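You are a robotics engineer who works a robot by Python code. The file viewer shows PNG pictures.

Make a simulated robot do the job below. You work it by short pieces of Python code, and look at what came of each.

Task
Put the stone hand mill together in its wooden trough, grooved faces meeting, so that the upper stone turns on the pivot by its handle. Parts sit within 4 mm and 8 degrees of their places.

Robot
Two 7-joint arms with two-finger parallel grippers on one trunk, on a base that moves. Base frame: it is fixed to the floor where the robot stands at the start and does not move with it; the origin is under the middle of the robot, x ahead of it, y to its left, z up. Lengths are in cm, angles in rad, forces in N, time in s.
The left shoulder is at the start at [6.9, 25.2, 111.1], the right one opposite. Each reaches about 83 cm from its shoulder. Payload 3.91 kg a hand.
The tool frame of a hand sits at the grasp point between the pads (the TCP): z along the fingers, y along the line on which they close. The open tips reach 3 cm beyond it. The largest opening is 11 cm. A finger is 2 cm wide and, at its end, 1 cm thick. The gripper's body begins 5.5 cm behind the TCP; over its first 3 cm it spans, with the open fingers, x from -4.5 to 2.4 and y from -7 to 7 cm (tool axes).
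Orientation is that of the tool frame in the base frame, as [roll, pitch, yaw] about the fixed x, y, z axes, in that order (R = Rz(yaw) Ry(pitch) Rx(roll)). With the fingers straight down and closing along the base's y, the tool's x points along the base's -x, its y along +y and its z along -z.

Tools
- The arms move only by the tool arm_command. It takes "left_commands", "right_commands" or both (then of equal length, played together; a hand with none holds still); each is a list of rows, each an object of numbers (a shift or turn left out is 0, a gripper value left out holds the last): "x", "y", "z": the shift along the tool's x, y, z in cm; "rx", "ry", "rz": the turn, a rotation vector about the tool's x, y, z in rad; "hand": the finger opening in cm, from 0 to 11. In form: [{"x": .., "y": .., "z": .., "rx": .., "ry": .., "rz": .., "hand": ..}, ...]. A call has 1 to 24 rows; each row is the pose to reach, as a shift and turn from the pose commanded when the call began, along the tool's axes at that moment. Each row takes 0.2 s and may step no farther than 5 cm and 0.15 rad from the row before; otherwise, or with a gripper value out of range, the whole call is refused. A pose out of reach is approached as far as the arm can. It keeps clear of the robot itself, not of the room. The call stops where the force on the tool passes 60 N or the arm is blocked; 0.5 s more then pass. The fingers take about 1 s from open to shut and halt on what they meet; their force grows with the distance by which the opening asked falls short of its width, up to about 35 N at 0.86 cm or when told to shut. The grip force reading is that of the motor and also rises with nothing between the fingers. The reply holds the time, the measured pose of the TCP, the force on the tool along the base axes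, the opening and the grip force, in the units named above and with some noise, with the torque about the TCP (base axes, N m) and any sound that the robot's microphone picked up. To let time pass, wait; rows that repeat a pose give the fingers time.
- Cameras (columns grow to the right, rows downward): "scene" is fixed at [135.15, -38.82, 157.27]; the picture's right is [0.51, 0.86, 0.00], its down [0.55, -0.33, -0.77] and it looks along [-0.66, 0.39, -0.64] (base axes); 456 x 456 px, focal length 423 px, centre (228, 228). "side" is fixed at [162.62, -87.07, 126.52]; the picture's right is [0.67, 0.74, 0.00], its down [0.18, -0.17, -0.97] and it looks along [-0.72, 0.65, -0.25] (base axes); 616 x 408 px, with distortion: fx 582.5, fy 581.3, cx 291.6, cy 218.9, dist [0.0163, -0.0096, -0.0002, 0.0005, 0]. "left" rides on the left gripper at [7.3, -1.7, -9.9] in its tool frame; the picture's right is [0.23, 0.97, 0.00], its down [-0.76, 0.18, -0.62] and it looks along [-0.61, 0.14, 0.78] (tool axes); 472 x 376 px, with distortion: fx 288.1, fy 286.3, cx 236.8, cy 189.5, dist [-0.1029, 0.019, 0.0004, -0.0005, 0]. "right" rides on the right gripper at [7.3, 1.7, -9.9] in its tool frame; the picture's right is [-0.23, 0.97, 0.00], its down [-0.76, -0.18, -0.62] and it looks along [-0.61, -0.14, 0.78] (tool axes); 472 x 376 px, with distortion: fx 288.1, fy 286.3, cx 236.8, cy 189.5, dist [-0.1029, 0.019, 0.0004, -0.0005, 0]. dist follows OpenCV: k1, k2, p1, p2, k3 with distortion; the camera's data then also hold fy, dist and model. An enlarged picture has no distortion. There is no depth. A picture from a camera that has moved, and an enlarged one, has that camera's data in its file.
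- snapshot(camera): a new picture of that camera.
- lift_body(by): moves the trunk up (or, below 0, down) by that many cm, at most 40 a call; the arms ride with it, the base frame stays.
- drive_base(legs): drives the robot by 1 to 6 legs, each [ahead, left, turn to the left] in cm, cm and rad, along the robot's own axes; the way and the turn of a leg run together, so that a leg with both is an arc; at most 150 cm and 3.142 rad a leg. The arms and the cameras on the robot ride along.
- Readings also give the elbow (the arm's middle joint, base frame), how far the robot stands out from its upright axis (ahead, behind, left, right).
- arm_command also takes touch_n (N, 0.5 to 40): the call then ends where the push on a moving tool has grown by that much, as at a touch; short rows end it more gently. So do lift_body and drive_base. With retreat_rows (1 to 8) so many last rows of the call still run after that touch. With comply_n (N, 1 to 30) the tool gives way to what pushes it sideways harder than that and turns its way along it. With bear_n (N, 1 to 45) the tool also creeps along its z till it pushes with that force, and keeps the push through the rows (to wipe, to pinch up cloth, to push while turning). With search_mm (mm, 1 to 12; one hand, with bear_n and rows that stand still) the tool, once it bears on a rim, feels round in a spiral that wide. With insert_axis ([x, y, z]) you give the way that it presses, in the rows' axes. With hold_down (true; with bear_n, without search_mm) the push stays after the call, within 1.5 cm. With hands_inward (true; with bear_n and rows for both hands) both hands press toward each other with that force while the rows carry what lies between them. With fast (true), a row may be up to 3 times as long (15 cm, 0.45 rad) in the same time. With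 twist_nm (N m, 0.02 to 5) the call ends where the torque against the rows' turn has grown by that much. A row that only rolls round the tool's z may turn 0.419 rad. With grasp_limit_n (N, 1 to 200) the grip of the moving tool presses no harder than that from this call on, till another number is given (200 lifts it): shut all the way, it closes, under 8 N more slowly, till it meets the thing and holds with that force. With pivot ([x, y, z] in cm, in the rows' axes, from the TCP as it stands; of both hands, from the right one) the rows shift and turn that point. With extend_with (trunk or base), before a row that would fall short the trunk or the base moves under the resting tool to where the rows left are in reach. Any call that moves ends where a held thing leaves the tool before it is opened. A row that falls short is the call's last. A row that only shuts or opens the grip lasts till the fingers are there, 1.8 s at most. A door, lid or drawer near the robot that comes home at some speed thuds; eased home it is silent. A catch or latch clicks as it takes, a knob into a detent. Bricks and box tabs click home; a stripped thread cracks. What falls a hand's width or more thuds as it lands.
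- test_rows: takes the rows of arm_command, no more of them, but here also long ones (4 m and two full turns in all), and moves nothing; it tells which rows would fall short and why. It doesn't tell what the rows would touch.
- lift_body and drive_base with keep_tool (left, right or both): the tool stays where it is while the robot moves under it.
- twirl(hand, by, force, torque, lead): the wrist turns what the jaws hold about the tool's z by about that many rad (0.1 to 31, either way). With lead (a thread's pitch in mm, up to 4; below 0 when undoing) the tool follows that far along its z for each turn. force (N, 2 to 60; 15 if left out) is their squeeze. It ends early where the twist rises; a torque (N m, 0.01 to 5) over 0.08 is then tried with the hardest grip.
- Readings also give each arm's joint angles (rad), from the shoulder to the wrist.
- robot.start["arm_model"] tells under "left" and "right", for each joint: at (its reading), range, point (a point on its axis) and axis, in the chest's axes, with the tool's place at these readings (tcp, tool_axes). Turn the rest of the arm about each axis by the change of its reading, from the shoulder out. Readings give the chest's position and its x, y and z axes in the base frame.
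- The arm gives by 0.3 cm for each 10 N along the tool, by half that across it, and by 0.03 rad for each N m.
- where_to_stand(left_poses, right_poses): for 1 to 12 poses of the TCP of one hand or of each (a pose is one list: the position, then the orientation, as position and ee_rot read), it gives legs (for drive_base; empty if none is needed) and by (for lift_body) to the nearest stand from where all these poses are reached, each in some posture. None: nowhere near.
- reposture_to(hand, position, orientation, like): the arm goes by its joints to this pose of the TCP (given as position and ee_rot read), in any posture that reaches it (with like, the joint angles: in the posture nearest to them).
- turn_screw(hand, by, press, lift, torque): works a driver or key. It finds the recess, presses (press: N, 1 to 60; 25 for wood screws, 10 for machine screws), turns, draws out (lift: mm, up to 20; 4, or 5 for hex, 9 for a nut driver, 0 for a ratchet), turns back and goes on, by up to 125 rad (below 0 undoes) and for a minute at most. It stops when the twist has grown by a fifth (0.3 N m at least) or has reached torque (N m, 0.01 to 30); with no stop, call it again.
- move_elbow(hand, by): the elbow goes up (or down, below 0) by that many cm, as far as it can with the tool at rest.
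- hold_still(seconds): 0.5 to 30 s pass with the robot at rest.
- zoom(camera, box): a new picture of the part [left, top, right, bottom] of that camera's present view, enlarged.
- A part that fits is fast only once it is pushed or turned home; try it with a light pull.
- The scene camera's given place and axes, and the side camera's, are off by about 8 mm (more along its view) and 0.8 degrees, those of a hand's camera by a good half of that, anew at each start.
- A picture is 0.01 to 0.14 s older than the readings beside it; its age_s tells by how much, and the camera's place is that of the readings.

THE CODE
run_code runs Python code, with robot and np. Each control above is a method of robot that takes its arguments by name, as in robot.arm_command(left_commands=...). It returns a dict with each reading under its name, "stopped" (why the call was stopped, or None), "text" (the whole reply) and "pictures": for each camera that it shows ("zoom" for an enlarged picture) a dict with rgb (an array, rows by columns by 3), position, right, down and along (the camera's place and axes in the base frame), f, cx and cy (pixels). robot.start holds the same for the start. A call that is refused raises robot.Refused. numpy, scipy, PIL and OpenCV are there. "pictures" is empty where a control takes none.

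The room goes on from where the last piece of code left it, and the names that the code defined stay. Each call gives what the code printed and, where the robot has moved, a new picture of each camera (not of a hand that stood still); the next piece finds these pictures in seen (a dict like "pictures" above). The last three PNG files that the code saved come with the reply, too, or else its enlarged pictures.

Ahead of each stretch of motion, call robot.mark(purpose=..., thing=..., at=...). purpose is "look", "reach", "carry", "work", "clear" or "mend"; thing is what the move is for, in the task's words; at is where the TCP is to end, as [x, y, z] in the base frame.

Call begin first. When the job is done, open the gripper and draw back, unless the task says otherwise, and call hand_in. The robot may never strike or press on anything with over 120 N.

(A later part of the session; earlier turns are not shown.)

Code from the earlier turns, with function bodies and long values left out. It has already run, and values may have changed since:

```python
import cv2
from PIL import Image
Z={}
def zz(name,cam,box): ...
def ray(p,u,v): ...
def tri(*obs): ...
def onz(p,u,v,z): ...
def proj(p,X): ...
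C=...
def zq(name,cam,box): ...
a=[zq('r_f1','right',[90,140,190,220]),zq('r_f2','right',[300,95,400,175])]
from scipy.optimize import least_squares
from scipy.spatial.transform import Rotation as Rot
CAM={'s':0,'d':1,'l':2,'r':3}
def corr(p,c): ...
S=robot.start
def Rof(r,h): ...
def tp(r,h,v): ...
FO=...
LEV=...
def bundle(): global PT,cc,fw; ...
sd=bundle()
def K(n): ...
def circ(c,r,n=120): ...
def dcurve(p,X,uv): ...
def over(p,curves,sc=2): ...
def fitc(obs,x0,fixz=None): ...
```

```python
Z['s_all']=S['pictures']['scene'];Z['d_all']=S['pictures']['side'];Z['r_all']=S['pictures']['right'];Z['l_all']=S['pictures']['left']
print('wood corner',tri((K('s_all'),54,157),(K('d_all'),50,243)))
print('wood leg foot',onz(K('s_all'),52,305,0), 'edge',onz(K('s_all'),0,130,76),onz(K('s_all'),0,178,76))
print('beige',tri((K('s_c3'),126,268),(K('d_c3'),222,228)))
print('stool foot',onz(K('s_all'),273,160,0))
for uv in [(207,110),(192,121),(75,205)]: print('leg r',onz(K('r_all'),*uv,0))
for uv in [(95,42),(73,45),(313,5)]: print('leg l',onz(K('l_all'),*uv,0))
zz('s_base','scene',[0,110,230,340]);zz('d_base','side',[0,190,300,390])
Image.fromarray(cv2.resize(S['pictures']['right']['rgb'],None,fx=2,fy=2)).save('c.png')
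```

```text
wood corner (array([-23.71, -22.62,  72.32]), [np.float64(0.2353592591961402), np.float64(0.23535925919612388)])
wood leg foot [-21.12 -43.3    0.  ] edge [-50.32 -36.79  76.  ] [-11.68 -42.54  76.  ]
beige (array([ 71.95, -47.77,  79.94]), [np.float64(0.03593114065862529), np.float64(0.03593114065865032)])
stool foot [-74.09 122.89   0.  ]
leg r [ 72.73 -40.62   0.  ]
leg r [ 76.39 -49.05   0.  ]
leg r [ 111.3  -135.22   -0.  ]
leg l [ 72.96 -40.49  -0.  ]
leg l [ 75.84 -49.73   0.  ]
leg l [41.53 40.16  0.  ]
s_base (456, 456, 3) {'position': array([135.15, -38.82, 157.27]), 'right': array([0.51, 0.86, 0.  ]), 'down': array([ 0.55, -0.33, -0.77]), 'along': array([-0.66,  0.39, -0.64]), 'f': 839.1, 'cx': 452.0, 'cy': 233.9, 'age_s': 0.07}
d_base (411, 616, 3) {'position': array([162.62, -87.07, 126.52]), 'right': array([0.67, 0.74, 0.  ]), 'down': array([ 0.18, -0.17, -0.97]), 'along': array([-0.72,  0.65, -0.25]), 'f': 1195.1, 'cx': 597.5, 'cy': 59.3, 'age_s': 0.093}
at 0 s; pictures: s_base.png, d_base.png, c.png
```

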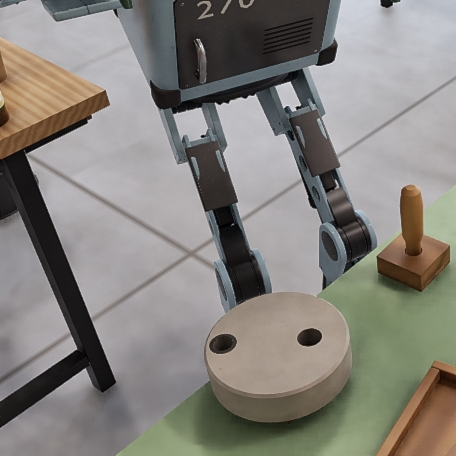

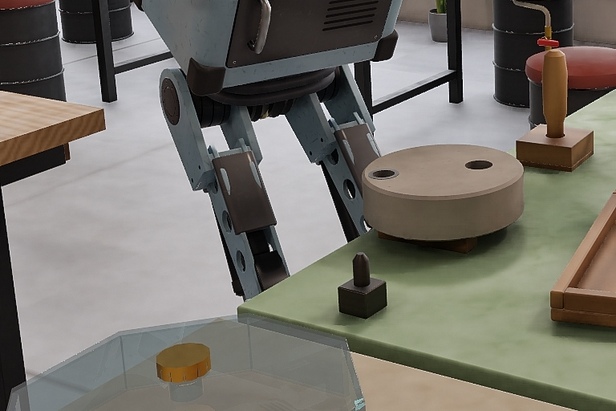

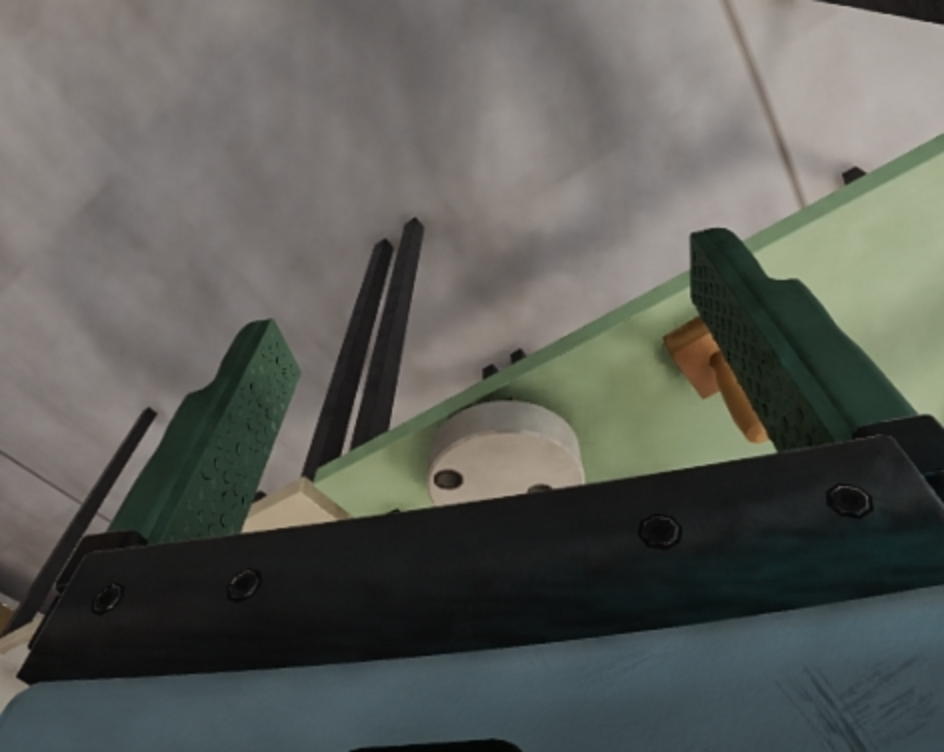

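```python
AM=S['arm_model']
def fk(h,q):
    m=AM[h];R=np.eye(3);t=np.zeros(3);pts=[];axs=[]
    for i in range(7):
        a=np.array(m['axis'][i]);a=a/np.linalg.norm(a);p=np.array(m['point'][i])
        pts.append(R@p+t);axs.append(R@a)
        Ri=Rot.from_rotvec(a*(q[i]-m['at'][i])).as_matrix()
        t=t+R@(p-Ri@p);R=R@Ri
    return R@np.array(m['tcp'])+t,R@np.array(m['tool_axes']).T,np.array(pts),np.array(axs)
CP0=np.array(S['chest position'])-[.11,.03,0];CR0=np.array(S['chest axes']).T
for h in('left','right'):
    p,R,pts,_=fk(h,S[h+'_joint angles']);print(CP0+CR0@p,(CR0@R).round(2).tolist())
def ik(h,q,P,R,CP=CP0,CR=CR0,it=40):
    q=np.array(q,float);Pc=CR.T@(P-CP);Rc=CR.T@R;lo,hi=np.array(AM[h]['range']).T
    for _ in range(it):
        p,Rr,pts,axs=fk(h,q)
        e=np.r_[(Pc-p)/30,Rot.from_matrix(Rc@Rr.T).as_rotvec()]
        if np.linalg.norm(e)<1e-4:break
        J=np.r_[np.cross(axs,p-pts).T/30,axs.T]
        q=np.clip(q+J.T@np.linalg.solve(J@J.T+1e-3*np.eye(6),e),lo,hi)
    return q,np.linalg.norm(e),CP+pts@CR.T
Rz=lambda a:Rot.from_euler('z',a).as_matrix()
def Rsq(h,tilt,yaw=0,cam='out'):
    s=1 if h=='left' else -1
    z=np.array([0,-s*np.sin(tilt),-np.cos(tilt)]);x=np.array([0,s*np.cos(tilt),-np.sin(tilt)])
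    if cam=='in':x=-x
    return Rz(yaw)@np.c_[x,np.cross(z,x),z]
def track(h,q,P0,R0,P1,R1,n=15):
    rv=Rot.from_matrix(R1@R0.T).as_rotvec();em=0
    for t in np.linspace(0,1,n+1)[1:]:
        q,e,pts=ik(h,q,P0+(P1-P0)*t,Rot.from_rotvec(rv*t).as_matrix()@R0);em=max(em,e)
    return q,e,em,pts
for cam in('out','in'):
  for td in(20,40,60):
    for h in('left','right'):
        s=1 if h=='left' else -1
        R=Rsq(h,np.radians(td),0,cam);q=S[h+'_joint angles'];P0=np.array(S[h+'_position']);R0=Rof(S,h)
        for x,z in((58,84),(58,96),(30,84),(30,96)):
            P=np.array([x,s*8,z])-3*R[:,2]
            q,e,em,pts=track(h,q,P0,R0,P,R);P0,R0=P,R
            print(cam,td,h,x,z,q,round(e,3),round(em,3),pts[3].round())
```

```text
[ 45.33  12.47 113.82] [[-1.0, -0.0, 0.0], [-0.0, 1.0, -0.0], [-0.0, -0.0, -1.0]]
[ 32.37 -16.81 114.95] [[-1.0, 0.0, 0.0], [0.0, 1.0, -0.0], [-0.0, -0.0, -1.0]]
out 20 left 58 84 [ 1.84  0.48 -1.4   1.42 -1.57  1.32 -3.  ] 0.822 0.822 [ 37.  38. 104.]
out 20 left 58 96 [ 1.91  0.44 -1.14  1.42 -1.57  1.62 -3.  ] 0.756 0.816 [ 38.  37. 107.]
out 20 left 30 84 [ 2.27  0.69 -2.05  2.5  -1.87  0.9  -2.85] 0.0 0.701 [ 34.  44. 115.]
out 20 left 30 96 [ 2.52  0.76 -1.79  2.51 -1.35  1.02 -3.  ] 0.006 0.026 [ 31.  46. 122.]
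out 20 right 58 84 [ 1.7   0.45 -1.18  1.42  1.42 -1.46 -0.69] 0.0 0.0 [ 36. -37. 101.]
out 20 right 58 96 [ 1.89  0.43 -1.1   1.42  1.54 -1.64 -0.62] 0.0 0.0 [ 38. -37. 107.]
out 20 right 30 84 [ 1.49  0.74 -1.26  2.5   1.21 -1.49  0.07] 0.0 0.0 [ 29. -46.  97.]
out 20 right 30 96 [ 1.77  0.66 -1.03  2.51  1.63 -1.63  0.22] 0.0 0.021 [ 34. -44. 104.]
out 40 left 58 84 [ 1.5   0.52 -0.96  1.43 -1.57  1.31 -3.  ] 1.032 1.032 [33. 40. 96.]
out 40 left 58 96 [ 1.63  0.47 -0.78  1.48 -1.57  1.55 -3.  ] 0.871 1.019 [ 35.  38. 100.]
out 40 left 30 84 [ 2.41  0.84 -2.4   2.51 -2.12  0.37 -2.88] 0.0 0.828 [ 30.  49. 117.]
out 40 left 30 96 [ 1.9   1.05 -1.31  2.51 -1.49  1.   -3.  ] 0.273 0.29 [ 26.  53. 109.]
out 40 right 58 84 [ 1.54  0.54 -1.02  1.43  1.61 -1.27 -0.89] 0.0 0.0 [ 33. -40.  97.]
out 40 right 58 96 [ 1.73  0.55 -0.96  1.48  1.69 -1.43 -0.74] 0.0 0.0 [ 35. -40. 103.]
out 40 right 30 84 [ 1.21  0.98 -1.09  2.51  1.23 -1.08 -0.23] 0.0 0.0 [ 21. -51.  96.]
out 40 right 30 96 [ 1.51  0.93 -0.89  2.51  1.59 -1.26 -0.03] 0.114 0.118 [ 26. -51. 101.]
out 60 left 58 84 [ 1.21  0.38 -0.49  1.35 -1.57  1.41 -3.  ] 1.284 1.284 [29. 36. 89.]
out 60 left 58 96 [ 1.35  0.36 -0.4   1.48 -1.57  1.56 -3.  ] 1.028 1.265 [32. 36. 92.]
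out 60 left 30 84 [ 1.06  1.15 -1.12  2.42 -1.58  0.59 -3.  ] 0.861 0.998 [16. 54. 98.]
out 60 left 30 96 [ 0.74  0.63 -0.19  2.51 -1.57  1.44 -3.  ] 0.585 0.839 [16. 44. 85.]
out 60 right 58 84 [ 1.37  0.56 -0.87  1.35  1.88 -1.17 -1.18] 0.0 0.0 [ 30. -41.  94.]
out 60 right 58 96 [ 1.54  0.6  -0.84  1.48  1.91 -1.25 -0.94] 0.0 0.0 [ 33. -42.  98.]
out 60 right 30 84 [ 0.89  1.11 -0.93  2.42  1.54 -0.68 -0.73] 0.0 0.0 [ 15. -54.  96.]
out 60 right 30 96 [ 1.15  1.14 -0.75  2.51  1.71 -0.83 -0.42] 0.116 0.116 [ 18. -55. 100.]
in 20 left 58 84 [ 1.82  0.48 -1.37  1.42 -1.59  1.34 -0.68] 0.0 0.0 [ 37.  38. 104.]
in 20 left 58 96 [ 2.    0.47 -1.29  1.42 -1.47  1.52 -0.62] 0.0 0.0 [ 38.  38. 110.]
in 20 left 30 84 [ 1.7   0.77 -1.47  2.5  -1.91  1.34  0.13] 0.0 0.0 [ 31.  46. 102.]
in 20 left 30 96 [ 1.97  0.73 -1.23  2.51 -1.47  1.45  0.21] 0.0 0.024 [ 33.  45. 109.]
in 20 right 58 84 [ 1.81  0.48 -1.35  1.42  1.54 -1.35  2.46] 0.0 0.0 [ 37. -38. 104.]
in 20 right 58 96 [ 1.99  0.47 -1.27  1.42  1.66 -1.53  2.52] 0.0 0.0 [ 38. -38. 110.]
in 20 right 30 84 [ 1.01  0.49 -0.77  2.5   1.05 -1.94  3.  ] 0.001 0.056 [ 23. -39.  86.]
in 20 right 30 96 [ 1.45  0.42 -0.7   2.51  1.54 -2.01  3.  ] 0.368 0.368 [ 33. -37.  95.]
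in 40 left 58 84 [ 1.67  0.6  -1.24  1.43 -1.38  1.14 -0.91] 0.0 0.0 [ 34.  41. 101.]
in 40 left 58 96 [ 1.86  0.61 -1.18  1.48 -1.3   1.3  -0.77] 0.0 0.0 [ 35.  42. 106.]
in 40 left 30 84 [ 1.48  1.03 -1.38  2.51 -1.91  0.93 -0.17] 0.0 0.0 [ 23.  52. 101.]
in 40 left 30 96 [ 1.76  1.02 -1.16  2.51 -1.51  1.08 -0.04] 0.121 0.125 [ 26.  52. 106.]
in 40 right 58 84 [ 1.66  0.59 -1.23  1.43  1.75 -1.15  2.23] 0.0 0.0 [ 34. -41. 100.]
in 40 right 58 96 [ 1.85  0.6  -1.17  1.48  1.83 -1.31  2.38] 0.0 0.0 [ 35. -42. 106.]
in 40 right 30 84 [ 1.46  1.03 -1.36  2.51  1.23 -0.94  2.97] 0.0 0.0 [ 23. -52. 100.]
in 40 right 30 96 [ 1.27  0.76 -0.61  2.51  1.55 -1.51  3.  ] 0.086 0.093 [ 26. -47.  95.]
in 60 left 58 84 [ 1.5   0.63 -1.11  1.35 -1.08  1.04 -1.24] 0.0 0.0 [31. 43. 97.]
in 60 left 58 96 [ 1.68  0.68 -1.08  1.48 -1.06  1.11 -1.01] 0.0 0.0 [ 33.  44. 102.]
in 60 left 30 84 [ 1.22  1.18 -1.3   2.42 -1.55  0.52 -0.73] 0.0 0.0 [ 18.  55. 100.]
in 60 left 30 96 [ 1.47  1.24 -1.11  2.51 -1.37  0.67 -0.46] 0.12 0.12 [ 19.  56. 105.]
in 60 right 58 84 [ 1.49  0.63 -1.1   1.35  2.06 -1.04  1.9 ] 0.0 0.0 [ 31. -43.  97.]
in 60 right 58 96 [ 1.68  0.68 -1.07  1.48  2.08 -1.12  2.14] 0.0 0.0 [ 33. -44. 102.]
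in 60 right 30 84 [ 1.22  1.17 -1.29  2.42  1.58 -0.52  2.42] 0.0 0.0 [ 18. -55. 100.]
in 60 right 30 96 [ 1.47  1.23 -1.11  2.51  1.76 -0.68  2.69] 0.119 0.119 [ 19. -56. 105.]
at 0 s; pictures: none, as the robot has not moved
```

```python
TH=np.arctan2(-(PT['c1']-PT['c3'])[0],(PT['c1']-PT['c3'])[1]);print(np.degrees(TH))
U=np.array([np.cos(TH),np.sin(TH)]);V=np.array([-np.sin(TH),np.cos(TH)]);O=PT['c3'][:2]
last=S
def show(r,keys=None):
    global last;last=r;print(r['text'])
def leg_to(P,th):
    x,y,h=last['robot x, y, heading'];d=Rz(-h)[:2,:2]@(np.array(P)-[x,y]);a=th-h
    M=np.eye(2) if abs(a)<1e-4 else np.array([[np.sin(a),np.cos(a)-1],[1-np.cos(a),np.sin(a)]])/a
    return [float(v) for v in np.r_[np.linalg.solve(M,d),a]]
LOW=np.array([75.59,38.03]);PEG=np.array([95.15,-10.31]);UP=np.array([68.93,-22.19])
TILT=np.radians(30);OPEN=10.0
def sqpose(h,c,zc,yaw,gap=0,op=OPEN):
    s=1 if h=='left' else -1
    R=Rsq(h,TILT,yaw,'in' if h=='left' else 'out')
    corner=np.r_[c,zc]+Rz(yaw)@np.array([0,s*(np.sqrt(64-(op/2)**2)+gap),0])
    return corner-R@np.array([s*0.97,0,2.97]),R
A=O-26*U+70*V;lg=leg_to(A,TH);print(A,lg)
YA=TH+np.radians(6.4)
robot.mark(purpose='reach',thing='lower stone',at=[float(v) for v in sqpose('left',LOW,84.1,YA)[0]])
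show(robot.drive_base(legs=[lg]))
```

```text
21.762780164612536
[21.01  9.64] [22.474478538044206, 5.524794354525726, 0.3798321682602023]
t: 2.3
left_position: [57.89, 38.07, 113.68]
left_ee_rot: [-3.141, -0.003, -2.761]
left_wrist_force: [-0.1, 0.1, 0.2]
left_wrist_torque: [-0.01, -0.02, 0.01]
left_opening: 11.01
left_gripper_force: 0.0
left_joint angles: [2.292, 0.494, -1.183, 1.737, -1.276, 2.011, -1.796]
left_elbow: [39.9, 59.13, 118.82]
right_position: [56.82, 6.05, 114.91]
right_ee_rot: [3.141, 0.0, -2.76]
right_wrist_force: [0.3, 0.2, 0.5]
right_wrist_torque: [-0.01, -0.03, -0.02]
right_opening: 11.0
right_gripper_force: 0.1
right_joint angles: [2.314, 0.672, -1.009, 2.171, 2.176, -2.011, 1.695]
right_elbow: [67.75, -18.56, 119.37]
trunk travel left (down, up): [-37.6, 13.9]
robot x, y, heading: [20.5, 9.69, 0.38]
stands out: [49.9, 30.0, 45.9, 51.5]
chest position: [25.28, 11.42, 112.05]
chest axes: [[0.8122, 0.3273, -0.483], [-0.3737, 0.9276, 0.0001], [0.448, 0.1804, 0.8756]]
at 2 s; pictures: scene, right, left, side
```

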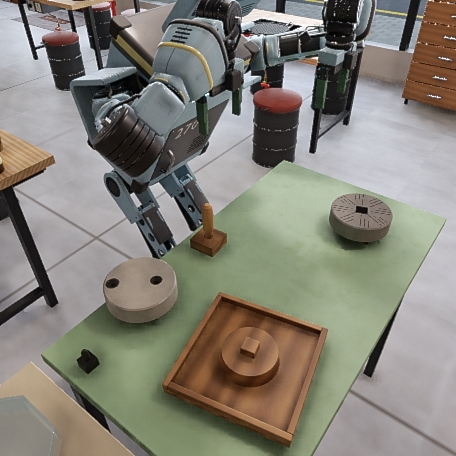

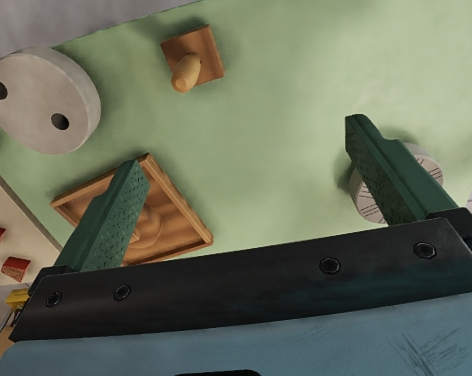

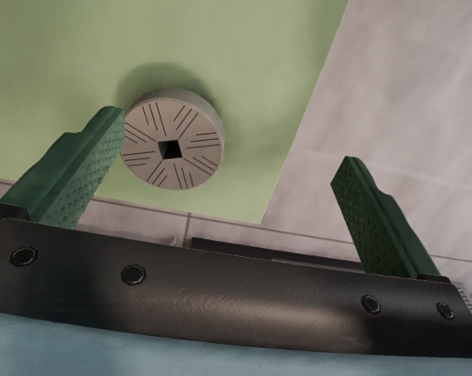

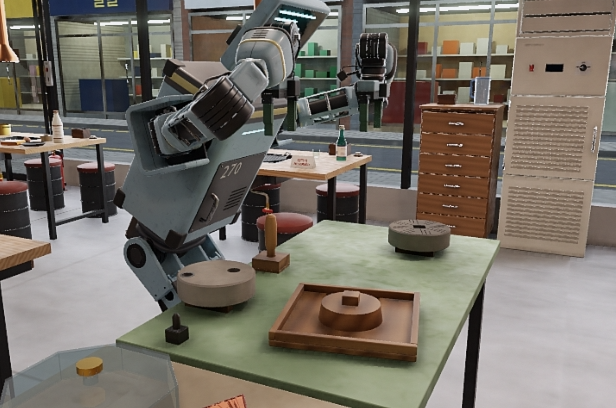

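```python
def sq(c,w,a,n=8):
    k=np.array([[1,1],[-1,1],[-1,-1],[1,-1],[1,1]])*w/2
    p=np.vstack([np.linspace(k[i],k[i+1],n) for i in range(4)])
    return np.c_[p,np.zeros(len(p))]@Rz(a).T+np.array(c)
zq('l_low2','left',[100,80,250,200]);zq('r_tr2','right',[35,135,225,285]);zq('r_h2','right',[0,10,230,190])
Image.fromarray(over(K('l_low2'),[circ([*LOW,86.4],7.7),sq([*LOW,86.4],3.2,np.radians(41))])).save('a.png')
Image.fromarray(over(K('r_tr2'),[circ([*PEG,84.4],5.55),sq([*PEG,82.87],25,np.radians(34.6),30)])).save('b.png')
Image.fromarray(over(K('r_h2'),[circ([*UP,86.4],7.7),[PT[k] for k in PT if k[0]=='h' or k=='feed']])).save('c.png')
```

```text
at 2 s; pictures: a.png, b.png, c.png
```

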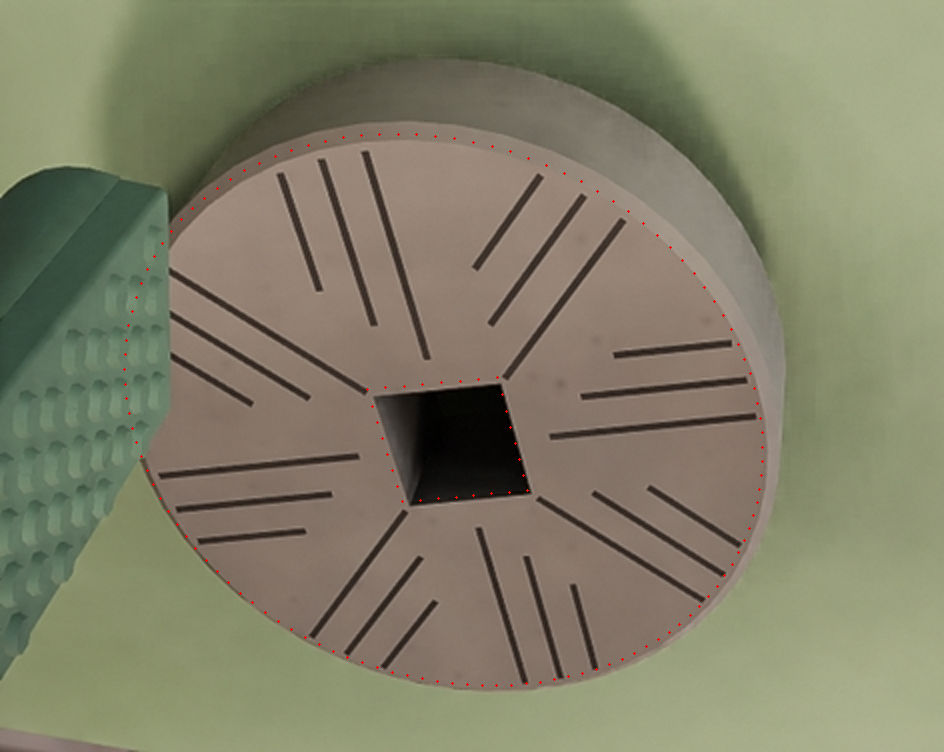

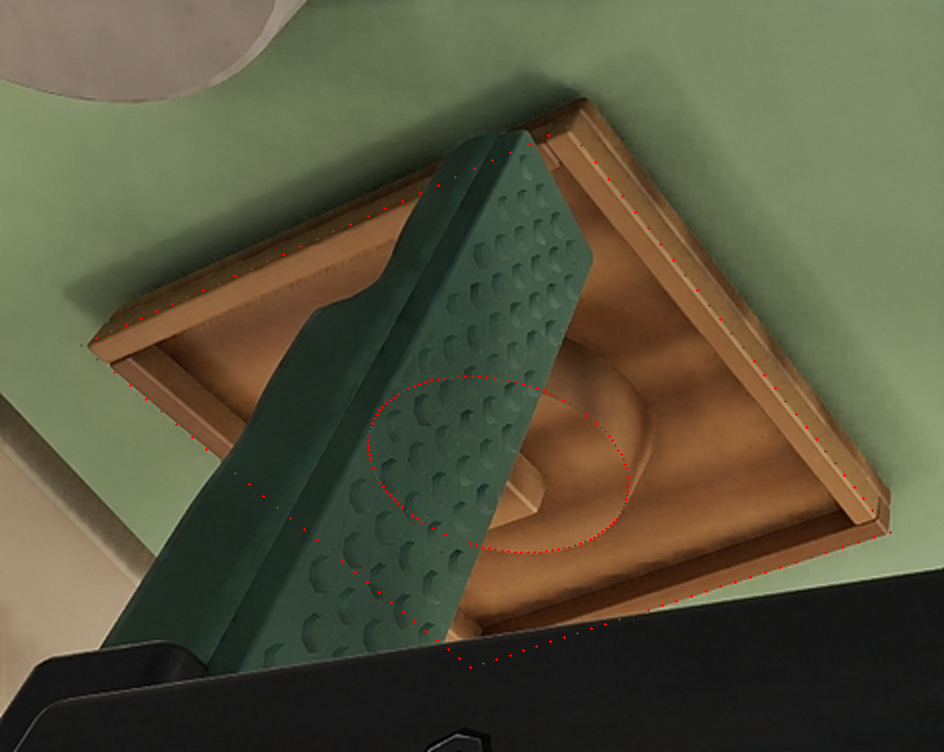

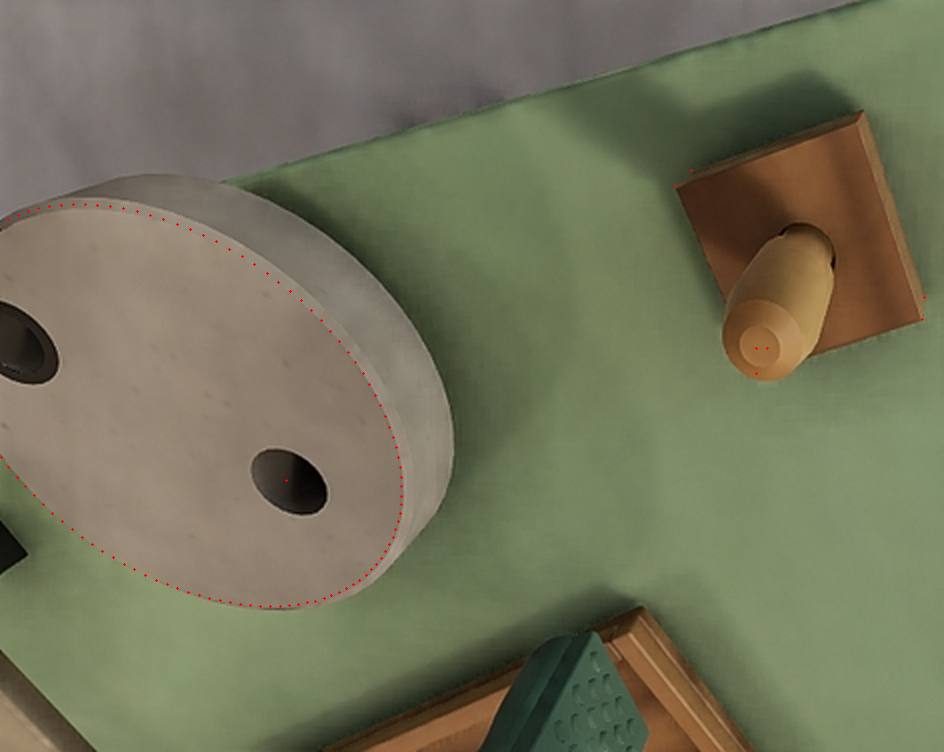

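```python
CMD={h:(np.array(last[h+'_position'],float),Rof(last,h)) for h in('left','right')}
def sync(hs=('left','right')):
    for h in hs: CMD[h]=(np.array(last[h+'_position'],float),Rof(last,h))
def rows_of(h,poses,hands=None):
    P0,R0=CMD[h];out=[]
    for i,(P,R) in enumerate(poses):
        d=R0.T@(P-P0);rv=Rot.from_matrix(R0.T@R).as_rotvec()
        row=dict(zip(('x','y','z','rx','ry','rz'),[float(v) for v in np.r_[d,rv]]))
        if hands is not None: row['hand']=float(hands if np.isscalar(hands) else hands[i])
        out.append(row)
    return out
from math import comb
def bez(h,ctrl,R1,n,r0=0.0,r1=0.85):
    P0,R0=CMD[h];cp=np.array([P0]+list(ctrl),float);m=len(cp)-1
    t=np.linspace(0,1,300);B=sum(comb(m,i)*np.outer(t**i*(1-t)**(m-i),cp[i]) for i in range(m+1))
    s=np.r_[0,np.cumsum(np.linalg.norm(np.diff(B,axis=0),axis=1))]+t*1e-6;s/=s[-1]
    rv=Rot.from_matrix(R1@R0.T).as_rotvec();out=[]
    for k in range(1,n+1):
        a=k/n;e=0.35*a+0.65*(3*a*a-2*a**3);w=np.clip((a-r0)/(r1-r0),0,1)
        out.append((np.array([np.interp(e,s,B[:,j]) for j in range(3)]),Rot.from_rotvec(rv*w).as_matrix()@R0))
    return out
def play(paths,hands={},test=False,**kw):
    a={h+'_commands':rows_of(h,p,hands.get(h)) for h,p in paths.items()}
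    if test:
        r=robot.test_rows(**a);print(r['text']);return r
    r=robot.arm_command(**a,**kw);show(r)
    for h,p in paths.items(): CMD[h]=p[-1]
    return r
up=np.array([0,0,1.])
paths={}
for h in('left','right'):
    P,R=sqpose(h,LOW+[.05,0],83.9,YA,gap=0.8);s=1 if h=='left' else -1
    paths[h]=bez(h,[P+18*up+Rz(YA)@[0,s*6,0],P],R,17);print(h,P,Rot.from_matrix(R).as_euler('xyz'))
r=play(paths,{'left':OPEN,'right':OPEN},test=True);print({k:v for k,v in r.items() if k!='text'})
```

```text
left [71.22 46.29 85.99] [ 3.14 -0.52 -1.08]
right [80.06 29.77 85.99] [ 3.14  0.52 -1.08]
every row is in reach
{'stopped': None, 'every row is in reach': '', 'pictures': {}}
at 2 s; pictures: scene, side
```

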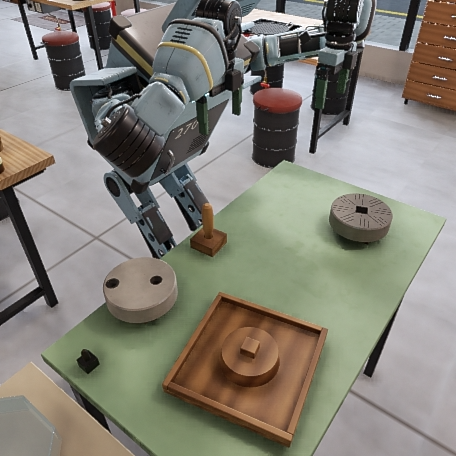

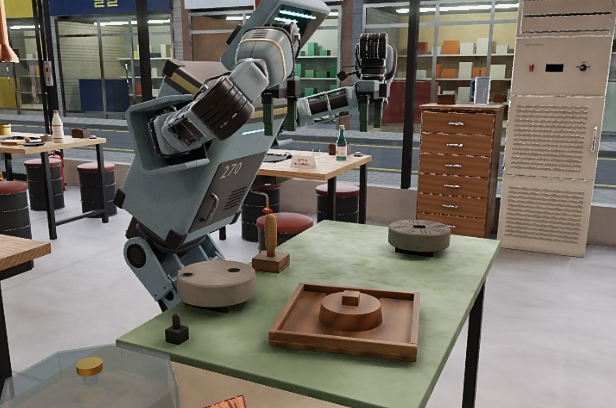

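```python
robot.mark(purpose='reach',thing='lower stone',at=[float(v) for v in paths['left'][-1][0]])
r=play(paths,{'left':OPEN,'right':OPEN})
zz('s_t','scene',[305,160,420,275]);zz('d_t','side',[345,180,495,280])
```

```text
t: 6.1
left_position: [71.46, 46.29, 86.07]
left_ee_rot: [-3.138, -0.523, -1.083]
left_wrist_force: [0.4, -0.3, -0.3]
left_wrist_torque: [-0.02, 0.01, 0.01]
left_opening: 10.02
left_gripper_force: 0.1
left_joint angles: [1.885, 0.632, -1.525, 1.347, -1.319, 1.101, -0.857]
left_elbow: [37.08, 62.15, 106.06]
right_position: [80.15, 29.67, 85.93]
right_ee_rot: [-3.139, 0.524, -1.08]
right_wrist_force: [-0.5, 0.2, 0.3]
right_wrist_torque: [0.0, -0.01, 0.02]
right_opening: 10.02
right_gripper_force: 0.1
right_joint angles: [1.772, 0.248, -1.253, 1.004, 1.637, -1.321, -1.026]
right_elbow: [67.84, -4.48, 102.14]
left joints allow a turn about the tool's z of: [2.094, -4.363]
right joints allow a turn about the tool's z of: [4.014, -1.92]
trunk travel left (down, up): [-37.6, 13.9]
robot x, y, heading: [20.51, 9.7, 0.382]
stands out: [69.8, 29.9, 49.4, 38.4]
chest position: [25.32, 11.46, 112.09]
chest axes: [[0.8123, 0.3273, -0.4827], [-0.3738, 0.9275, -0.0001], [0.4477, 0.1805, 0.8758]]
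s_t (456, 456, 3) {'position': array([135.15, -38.82, 157.27]), 'right': array([0.51, 0.86, 0.  ]), 'down': array([ 0.55, -0.33, -0.77]), 'along': array([-0.66,  0.39, -0.64]), 'f': 1678.2, 'cx': -305.3, 'cy': 269.6, 'age_s': 0.108}
d_t (411, 616, 3) {'position': array([162.62, -87.07, 126.52]), 'right': array([0.67, 0.74, 0.  ]), 'down': array([ 0.18, -0.17, -0.97]), 'along': array([-0.72,  0.65, -0.25]), 'f': 2388.1, 'cx': -217.5, 'cy': 159.5, 'age_s': 0.065}
at 6 s; pictures: scene, right, left, side, s_t.png, d_t.png
```

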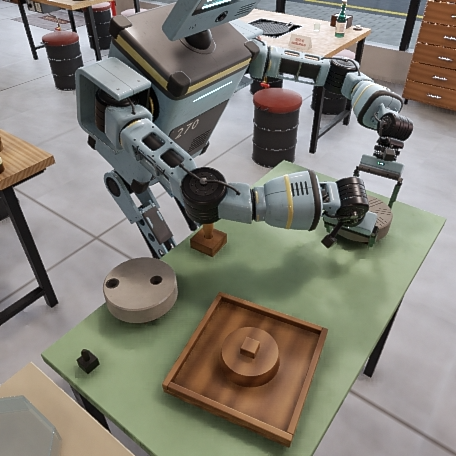

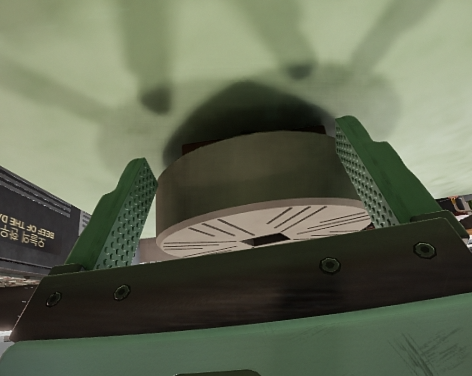

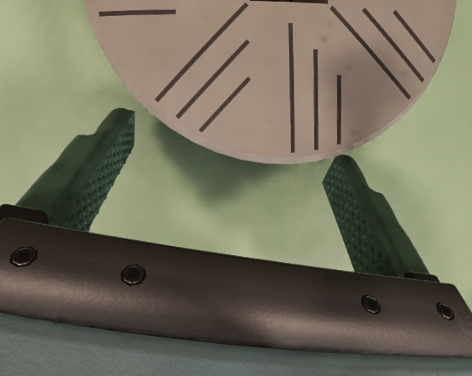

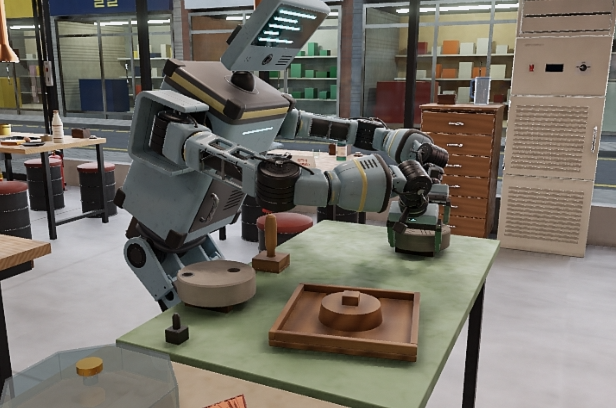

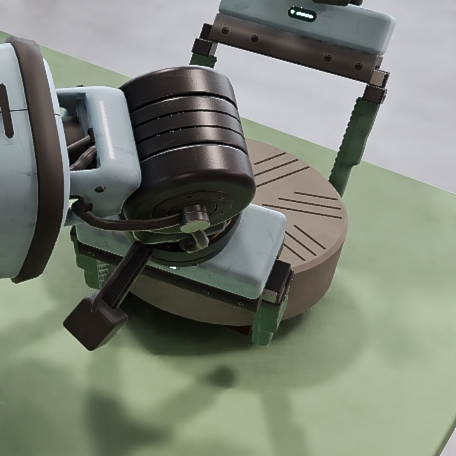

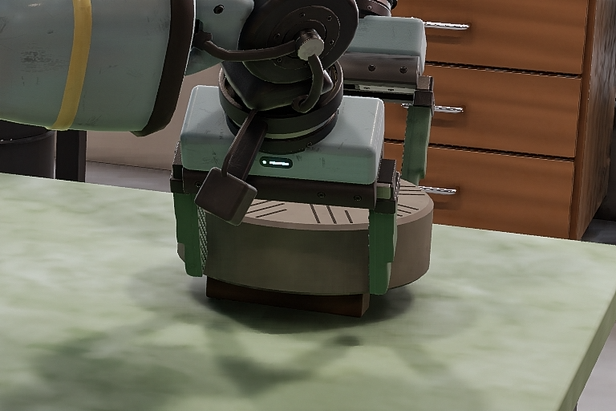

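```python
def mid_pivot(c):
    P,R=np.array(last['right_position']),Rof(last,'right');return [float(v) for v in R.T@(np.array(c)-P)]
robot.mark(purpose='reach',thing='lower stone',at=[float(v) for v in sqpose('left',LOW,83.9,YA)[0]])
r=robot.arm_command(left_commands=[{'z':0}]*6,right_commands=[{'z':0}]*6,bear_n=32,hands_inward=True,pivot=mid_pivot([*LOW,84.1]));show(r)
zz('s_t','scene',[305,160,420,275]);zz('d_t','side',[345,180,495,280])
```

```text
t: 7.5
left_position: [72.01, 45.69, 85.92]
left_ee_rot: [3.135, -0.49, -1.084]
left_wrist_force: [-18.2, 27.6, 2.1]
left_mean force: [-10.97, 15.43, 1.62]
left_wrist_torque: [0.51, 0.46, -0.51]
left_opening: 10.23
left_gripper_force: 8.4
left_joint angles: [1.895, 0.592, -1.534, 1.319, -1.337, 1.129, -0.836]
left_elbow: [38.19, 61.06, 106.08]
right_position: [79.86, 30.6, 85.9]
right_ee_rot: [3.142, 0.493, -1.079]
right_wrist_force: [10.7, -29.6, 2.5]
right_mean force: [5.43, -14.67, 1.44]
right_wrist_torque: [-0.5, -0.3, 0.51]
right_opening: 10.22
right_gripper_force: 8.5
right_joint angles: [1.782, 0.213, -1.26, 0.977, 1.609, -1.332, -1.009]
right_elbow: [67.87, -3.06, 102.47]
left joints allow a turn about the tool's z of: [2.094, -4.363]
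right joints allow a turn about the tool's z of: [4.014, -1.92]
trunk travel left (down, up): [-37.6, 13.9]
robot x, y, heading: [20.51, 9.7, 0.38]
stands out: [69.9, 30.0, 48.2, 37.2]
chest position: [25.08, 11.4, 112.17]
chest axes: [[0.8128, 0.3274, -0.4818], [-0.3738, 0.9275, -0.0002], [0.4468, 0.1802, 0.8763]]
s_t (456, 456, 3) {'position': array([135.15, -38.82, 157.27]), 'right': array([0.51, 0.86, 0.  ]), 'down': array([ 0.55, -0.33, -0.77]), 'along': array([-0.66,  0.39, -0.64]), 'f': 1678.2, 'cx': -305.3, 'cy': 269.6, 'age_s': 0.087}
d_t (411, 616, 3) {'position': array([162.62, -87.07, 126.52]), 'right': array([0.67, 0.74, 0.  ]), 'down': array([ 0.18, -0.17, -0.97]), 'along': array([-0.72,  0.65, -0.25]), 'f': 2388.1, 'cx': -217.5, 'cy': 159.5, 'age_s': 0.11}
at 8 s; pictures: scene, right, left, side, s_t.png, d_t.png
```

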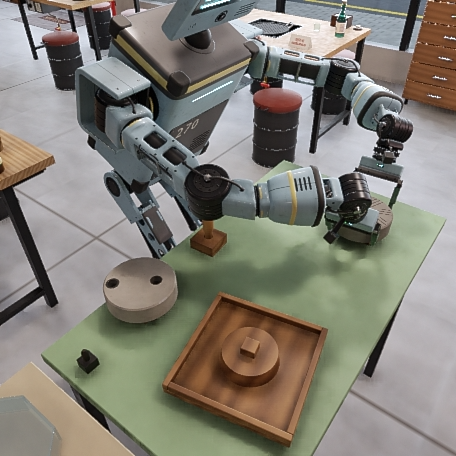

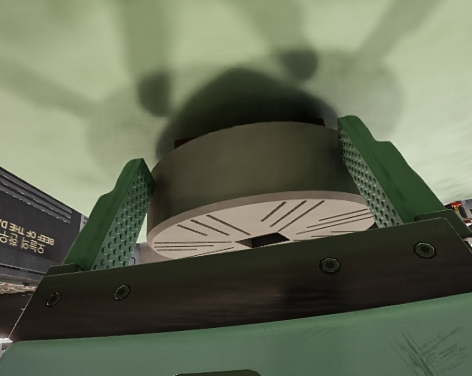

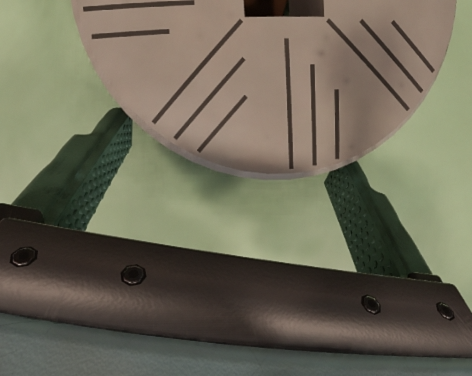

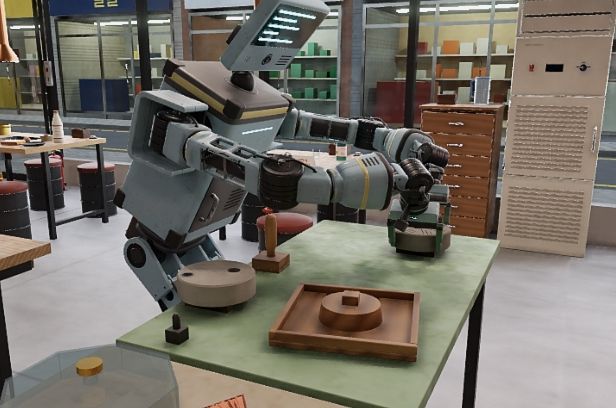

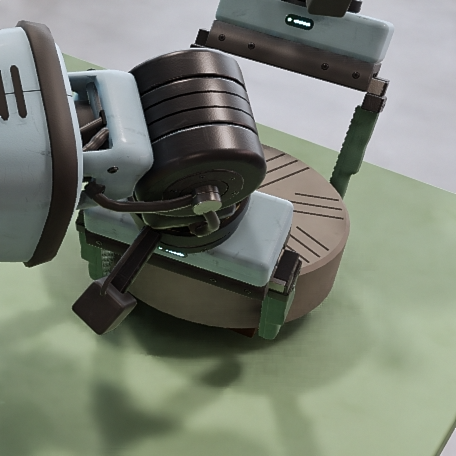

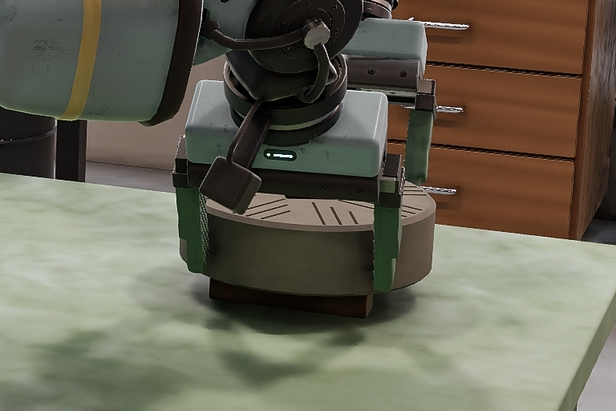

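```python
def tipmid(r=None):
    r=r or last
    return (tp(r,'left',[.97,0,2.97])+tp(r,'right',[-.97,0,2.97]))/2
def ease(n): 
    a=np.arange(1,n+1)/n;return 0.35*a+0.65*(3*a*a-2*a**3)
def both(ds,rvs=None,bear=32,test=False,**kw):
    if rvs is None: rvs=[np.zeros(3)]*len(ds)
    a={}
    for h in('left','right'):
        R0=CMD[h][1]
        a[h+'_commands']=[dict(zip(('x','y','z','rx','ry','rz'),[float(v) for v in np.r_[R0.T@d,R0.T@rv]])) for d,rv in zip(ds,rvs)]
    a['pivot']=mid_pivot(tipmid())
    if test: print(robot.test_rows(**a)['text']);return
    if bear: a.update(bear_n=bear,hands_inward=True)
    r=robot.arm_command(**a,**kw);brief(r)
    for h in('left','right'): CMD[h]=(np.array(r[h+'_position']),Rot.from_rotvec(rvs[-1]).as_matrix()@CMD[h][1])
    return r
def brief(r):
    global last;last=r
    print('\n'.join(l for l in r['text'].split('\n') if not any(l.startswith(k) for k in('chest axes','stands','trunk','left joints','right joints'))))
    print('stopped',r['stopped'],'mid',tipmid(r),'sumF',np.array(r['left_wrist_force'])+r['right_wrist_force'])
show=brief
Z['l_sq0']=seen['left'];print(tipmid())
robot.mark(purpose='carry',thing='lower stone',at=[float(v) for v in sqpose('left',PEG,86.5,TH)[0]])
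r=both([2.0*e*up for e in ease(5)])
zq('d_t','side',[345,180,495,280]);Image.fromarray(Z['d_t']['rgb']).save('a.png')
```

```text
[75.92 38.14 83.75]
t: 9.2
left_position: [72.19, 45.34, 87.11]
left_ee_rot: [3.139, -0.472, -1.065]
left_wrist_force: [-13.8, 27.0, -4.9]
left_wrist_torque: [0.79, 0.38, -0.15]
left_opening: 10.3
left_gripper_force: 11.3
left_joint angles: [1.923, 0.593, -1.536, 1.344, -1.353, 1.145, -0.784]
left_elbow: [38.35, 61.49, 106.89]
right_position: [79.9, 30.86, 87.05]
right_ee_rot: [3.13, 0.47, -1.09]
right_wrist_force: [14.2, -26.6, -11.5]
right_wrist_torque: [-0.81, -0.44, 0.17]
right_opening: 10.31
right_gripper_force: 11.2
right_joint angles: [1.808, 0.206, -1.258, 0.981, 1.602, -1.365, -0.977]
right_elbow: [67.75, -2.62, 103.62]
robot x, y, heading: [20.51, 9.7, 0.382]
chest position: [25.45, 11.52, 112.22]
stopped None mid [76.05 38.1  84.87] sumF [  0.4   0.4 -16.4]
at 9 s; pictures: scene, right, left, side, a.png
```

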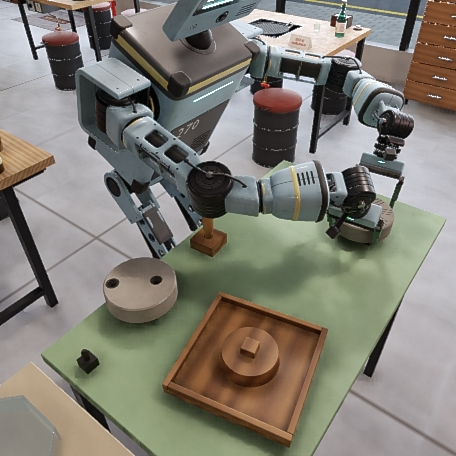

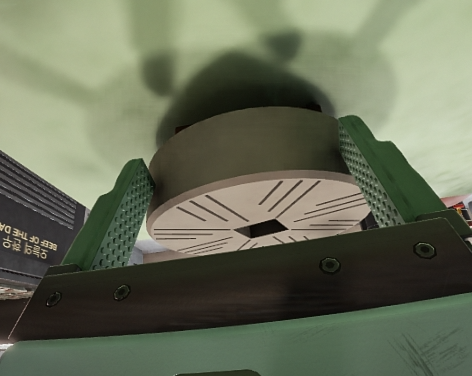

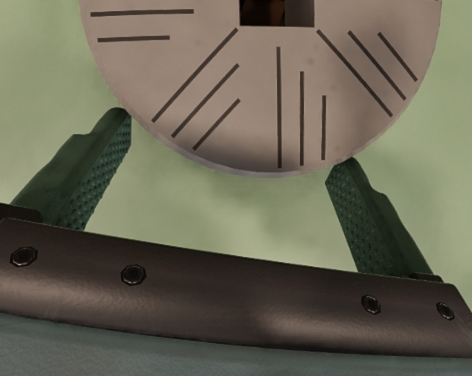

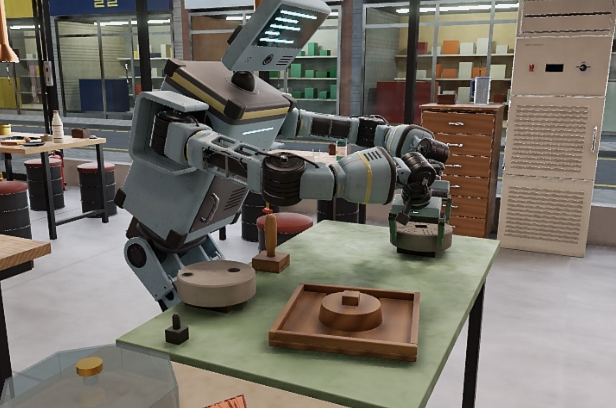

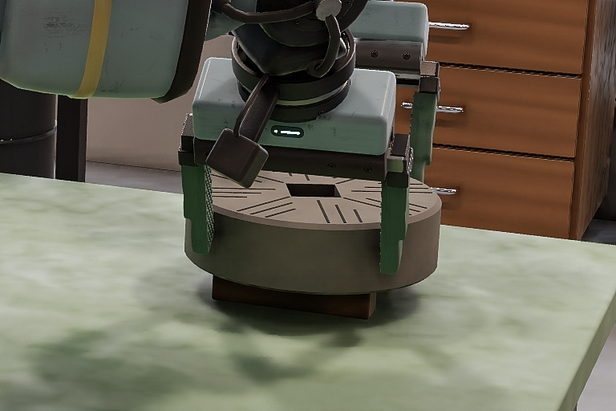

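```python
# groove model from the first close picture
pk=K('l_low2')
G=np.array([onz(pk,u/2,v/2,86.4) for u,v in [(374,397),(501,383),(531,492),(410,506),(365,152),(428,359),(322,160),(374,326),(280,174),(320,292),(755,416),(550,437),(746,380),(581,397),(731,343),(614,355),(526,683),(479,528),(160,476),(359,456),(624,220),(504,378),(584,196),(490,325),(541,176),(475,269),(704,601),(538,498),(312,636),(406,511)]])
c0=G[:4].mean(0);print(c0)
for g in G:
    d=g-c0;print(round(np.linalg.norm(d),2),round(np.degrees(np.arctan2(d[1],d[0])),1),Rz(-np.radians(41))@d)
r=robot.snapshot(camera='left');print(r['text'])
zz('d_t2','side',[368,200,472,269]);zz('r_t','right',[120,80,400,290]);zz('s_t','scene',[320,180,400,260])
```

```text
[75.64 38.21 86.4 ]
2.2 -92.8 [-1.52 -1.59  0.  ]
2.22 176.7 [-1.59  1.55  0.  ]
2.19 87.5 [1.5  1.59 0.  ]
2.23 -2.9 [ 1.61 -1.55  0.  ]
7.48 -138.3 [-7.48 -0.09  0.  ]
2.39 -138.4 [-2.39 -0.03  0.  ]
7.47 -130.7 [-7.4  -1.08  0.  ]
3.53 -121.5 [-3.36 -1.06  0.  ]
7.48 -122.7 [-7.18 -2.1   0.  ]
4.8 -113.5 [-4.33 -2.07  0.  ]
7.48 131.7 [-0.09  7.48  0.  ]
2.4 131.2 [-0.01  2.4   0.  ]
7.49 139.3 [-1.08  7.41  0.  ]
3.54 147.8 [-1.02  3.38  0.  ]
7.49 147.2 [-2.09  7.2   0.  ]
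4.85 156.1 [-2.05  4.39  0.  ]
7.53 41.7 [7.53 0.09 0.  ]
2.43 41.6 [2.43 0.03 0.  ]
7.53 -48.1 [ 0.12 -7.53  0.  ]
2.42 -47.8 [ 0.05 -2.42  0.  ]
7.51 176.5 [-5.36  5.26  0.  ]
2.38 177.0 [-1.72  1.65  0.  ]
7.49 -175.7 [-6.    4.48  0.  ]
3.53 -166.9 [-3.12  1.65  0.  ]
7.49 -168.0 [-6.55  3.63  0.  ]
4.82 -158.9 [-4.53  1.64  0.  ]
7.53 86.5 [5.27 5.37 0.  ]
2.42 86.4 [1.7  1.72 0.  ]
7.52 -3.3 [ 5.38 -5.26  0.  ]
2.43 -3.1 [ 1.75 -1.69  0.  ]
taken
d_t2 (411, 616, 3) {'position': array([162.62, -87.07, 126.52]), 'right': array([0.67, 0.74, 0.  ]), 'down': array([ 0.18, -0.17, -0.97]), 'along': array([-0.72,  0.65, -0.25]), 'f': 3458.7, 'cx': -453.4, 'cy': 112.4, 'age_s': 0.071}
r_t (376, 472, 3) {'position': array([83.8 , 20.34, 92.48]), 'right': array([-0.96, -0.27,  0.11]), 'down': array([-0.02,  0.44,  0.9 ]), 'along': array([-0.3 ,  0.86, -0.42]), 'f': 465.2, 'cx': 194.7, 'cy': 196.1, 'age_s': 0.031}
s_t (456, 456, 3) {'position': array([135.15, -38.82, 157.27]), 'right': array([0.51, 0.86, 0.  ]), 'down': array([ 0.55, -0.33, -0.77]), 'along': array([-0.66,  0.39, -0.64]), 'f': 2412.4, 'cx': -524.4, 'cy': 273.6, 'age_s': 0.114}
at 9 s; pictures: d_t2.png, r_t.png, s_t.png
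```

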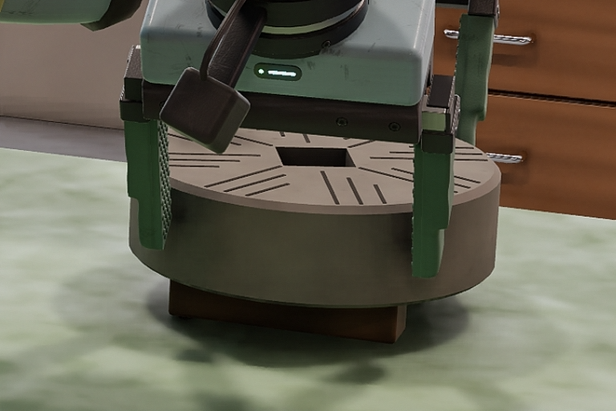

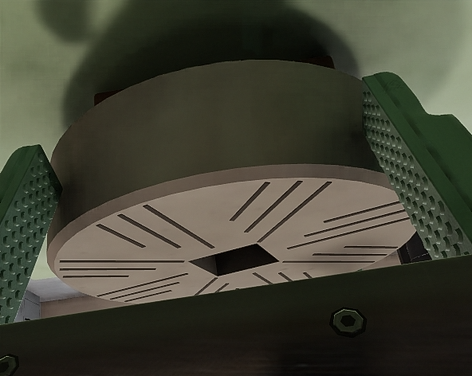

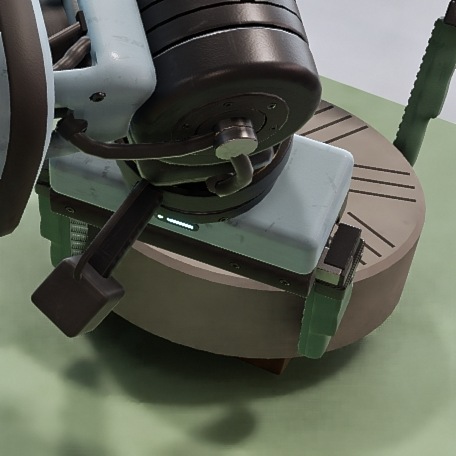

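```python
from scipy.ndimage import map_coordinates,gaussian_filter
from scipy.optimize import minimize
GM=np.vstack([np.c_[np.linspace(a,b,n),np.full(n,o),np.zeros(n)]@Rz(k*np.pi/4).T for k in range(8) for o,a,b,n in((0,2.45,7.45,14),(1,3.43,7.37,11),(2,4.43,7.17,8))])
def gpts(x,M=GM): return M@(Rot.from_rotvec([x[3]/8,x[4]/8,0]).as_matrix()@Rz(x[5]/8)).T+x[:3]
def gfit(names,x0,sigs=(6,3,1.5)):
    x=np.array(x0,float);ps=[K(n) for n in names];bh=[]
    for p in ps:
        g=cv2.cvtColor(p['rgb'],cv2.COLOR_RGB2GRAY)
        bh.append(np.minimum(cv2.morphologyEx(g,cv2.MORPH_BLACKHAT,np.ones((9,9),np.uint8)).astype(float),90))
    for s in sigs:
        b=[gaussian_filter(i,s) for i in bh]
        f=lambda x:-sum(map_coordinates(i,(proj(p,gpts(x))-.5).T[::-1],order=1).sum() for p,i in zip(ps,b))/1000
        x=minimize(f,x,method='BFGS',options={'eps':2e-3}).x
    return x
def gshow(x): 
    print('top centre',x[:3],'tilt(x,y)deg',np.degrees(x[3:5]/8),'yaw',round(np.degrees(x[5]/8),2))
Z['l_t']=r['pictures']['left']
x0=[75.9,38.1,86.4,0,0,8*np.radians(41.7)]
xa=gfit(['l_sq0'],x0);gshow(xa)
x0=[76.2,37.9,86.9,.5,.25,8*np.radians(41.7)]
for ns in(['l_t'],['l_t','r_t','d_t2','s_t']):
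    x=gfit(ns,x0);gshow(x);x0=x
Image.fromarray(np.hstack([over(K(n),[gpts(x)],1) for n in('l_t','r_t')])).save('a.png')
Image.fromarray(over(K('d_t2'),[gpts(x)],1)).save('b.png')
Rs=Rot.from_rotvec([x[3]/8,x[4]/8,0]).as_matrix()@Rz(YA)
for h,s in(('left',1),('right',-1)):
    for sy in(-1,1):
        q=Rs.T@(tp(last,h,[s*.97,sy*last[h+'_opening']/2,2.97])-x[:3]);print(h,sy,q,np.hypot(*q[:2]))
```

```text
top centre [75.72 38.03 86.28] tilt(x,y)deg [0.17 0.27] yaw 42.91
top centre [76.04 38.09 86.57] tilt(x,y)deg [0.35 0.57] yaw 42.2
top centre [76.19 38.1  86.51] tilt(x,y)deg [0.69 0.29] yaw 43.32
left -1 [ 5.06  6.1  -1.7 ] 7.925294983788056
left 1 [-5.23  5.96 -1.66] 7.934058439316541
right -1 [ 5.   -5.98 -1.65] 7.793453916147909
right 1 [-5.31 -5.92 -1.53] 7.955140629886002
at 9 s; pictures: a.png, b.png
```

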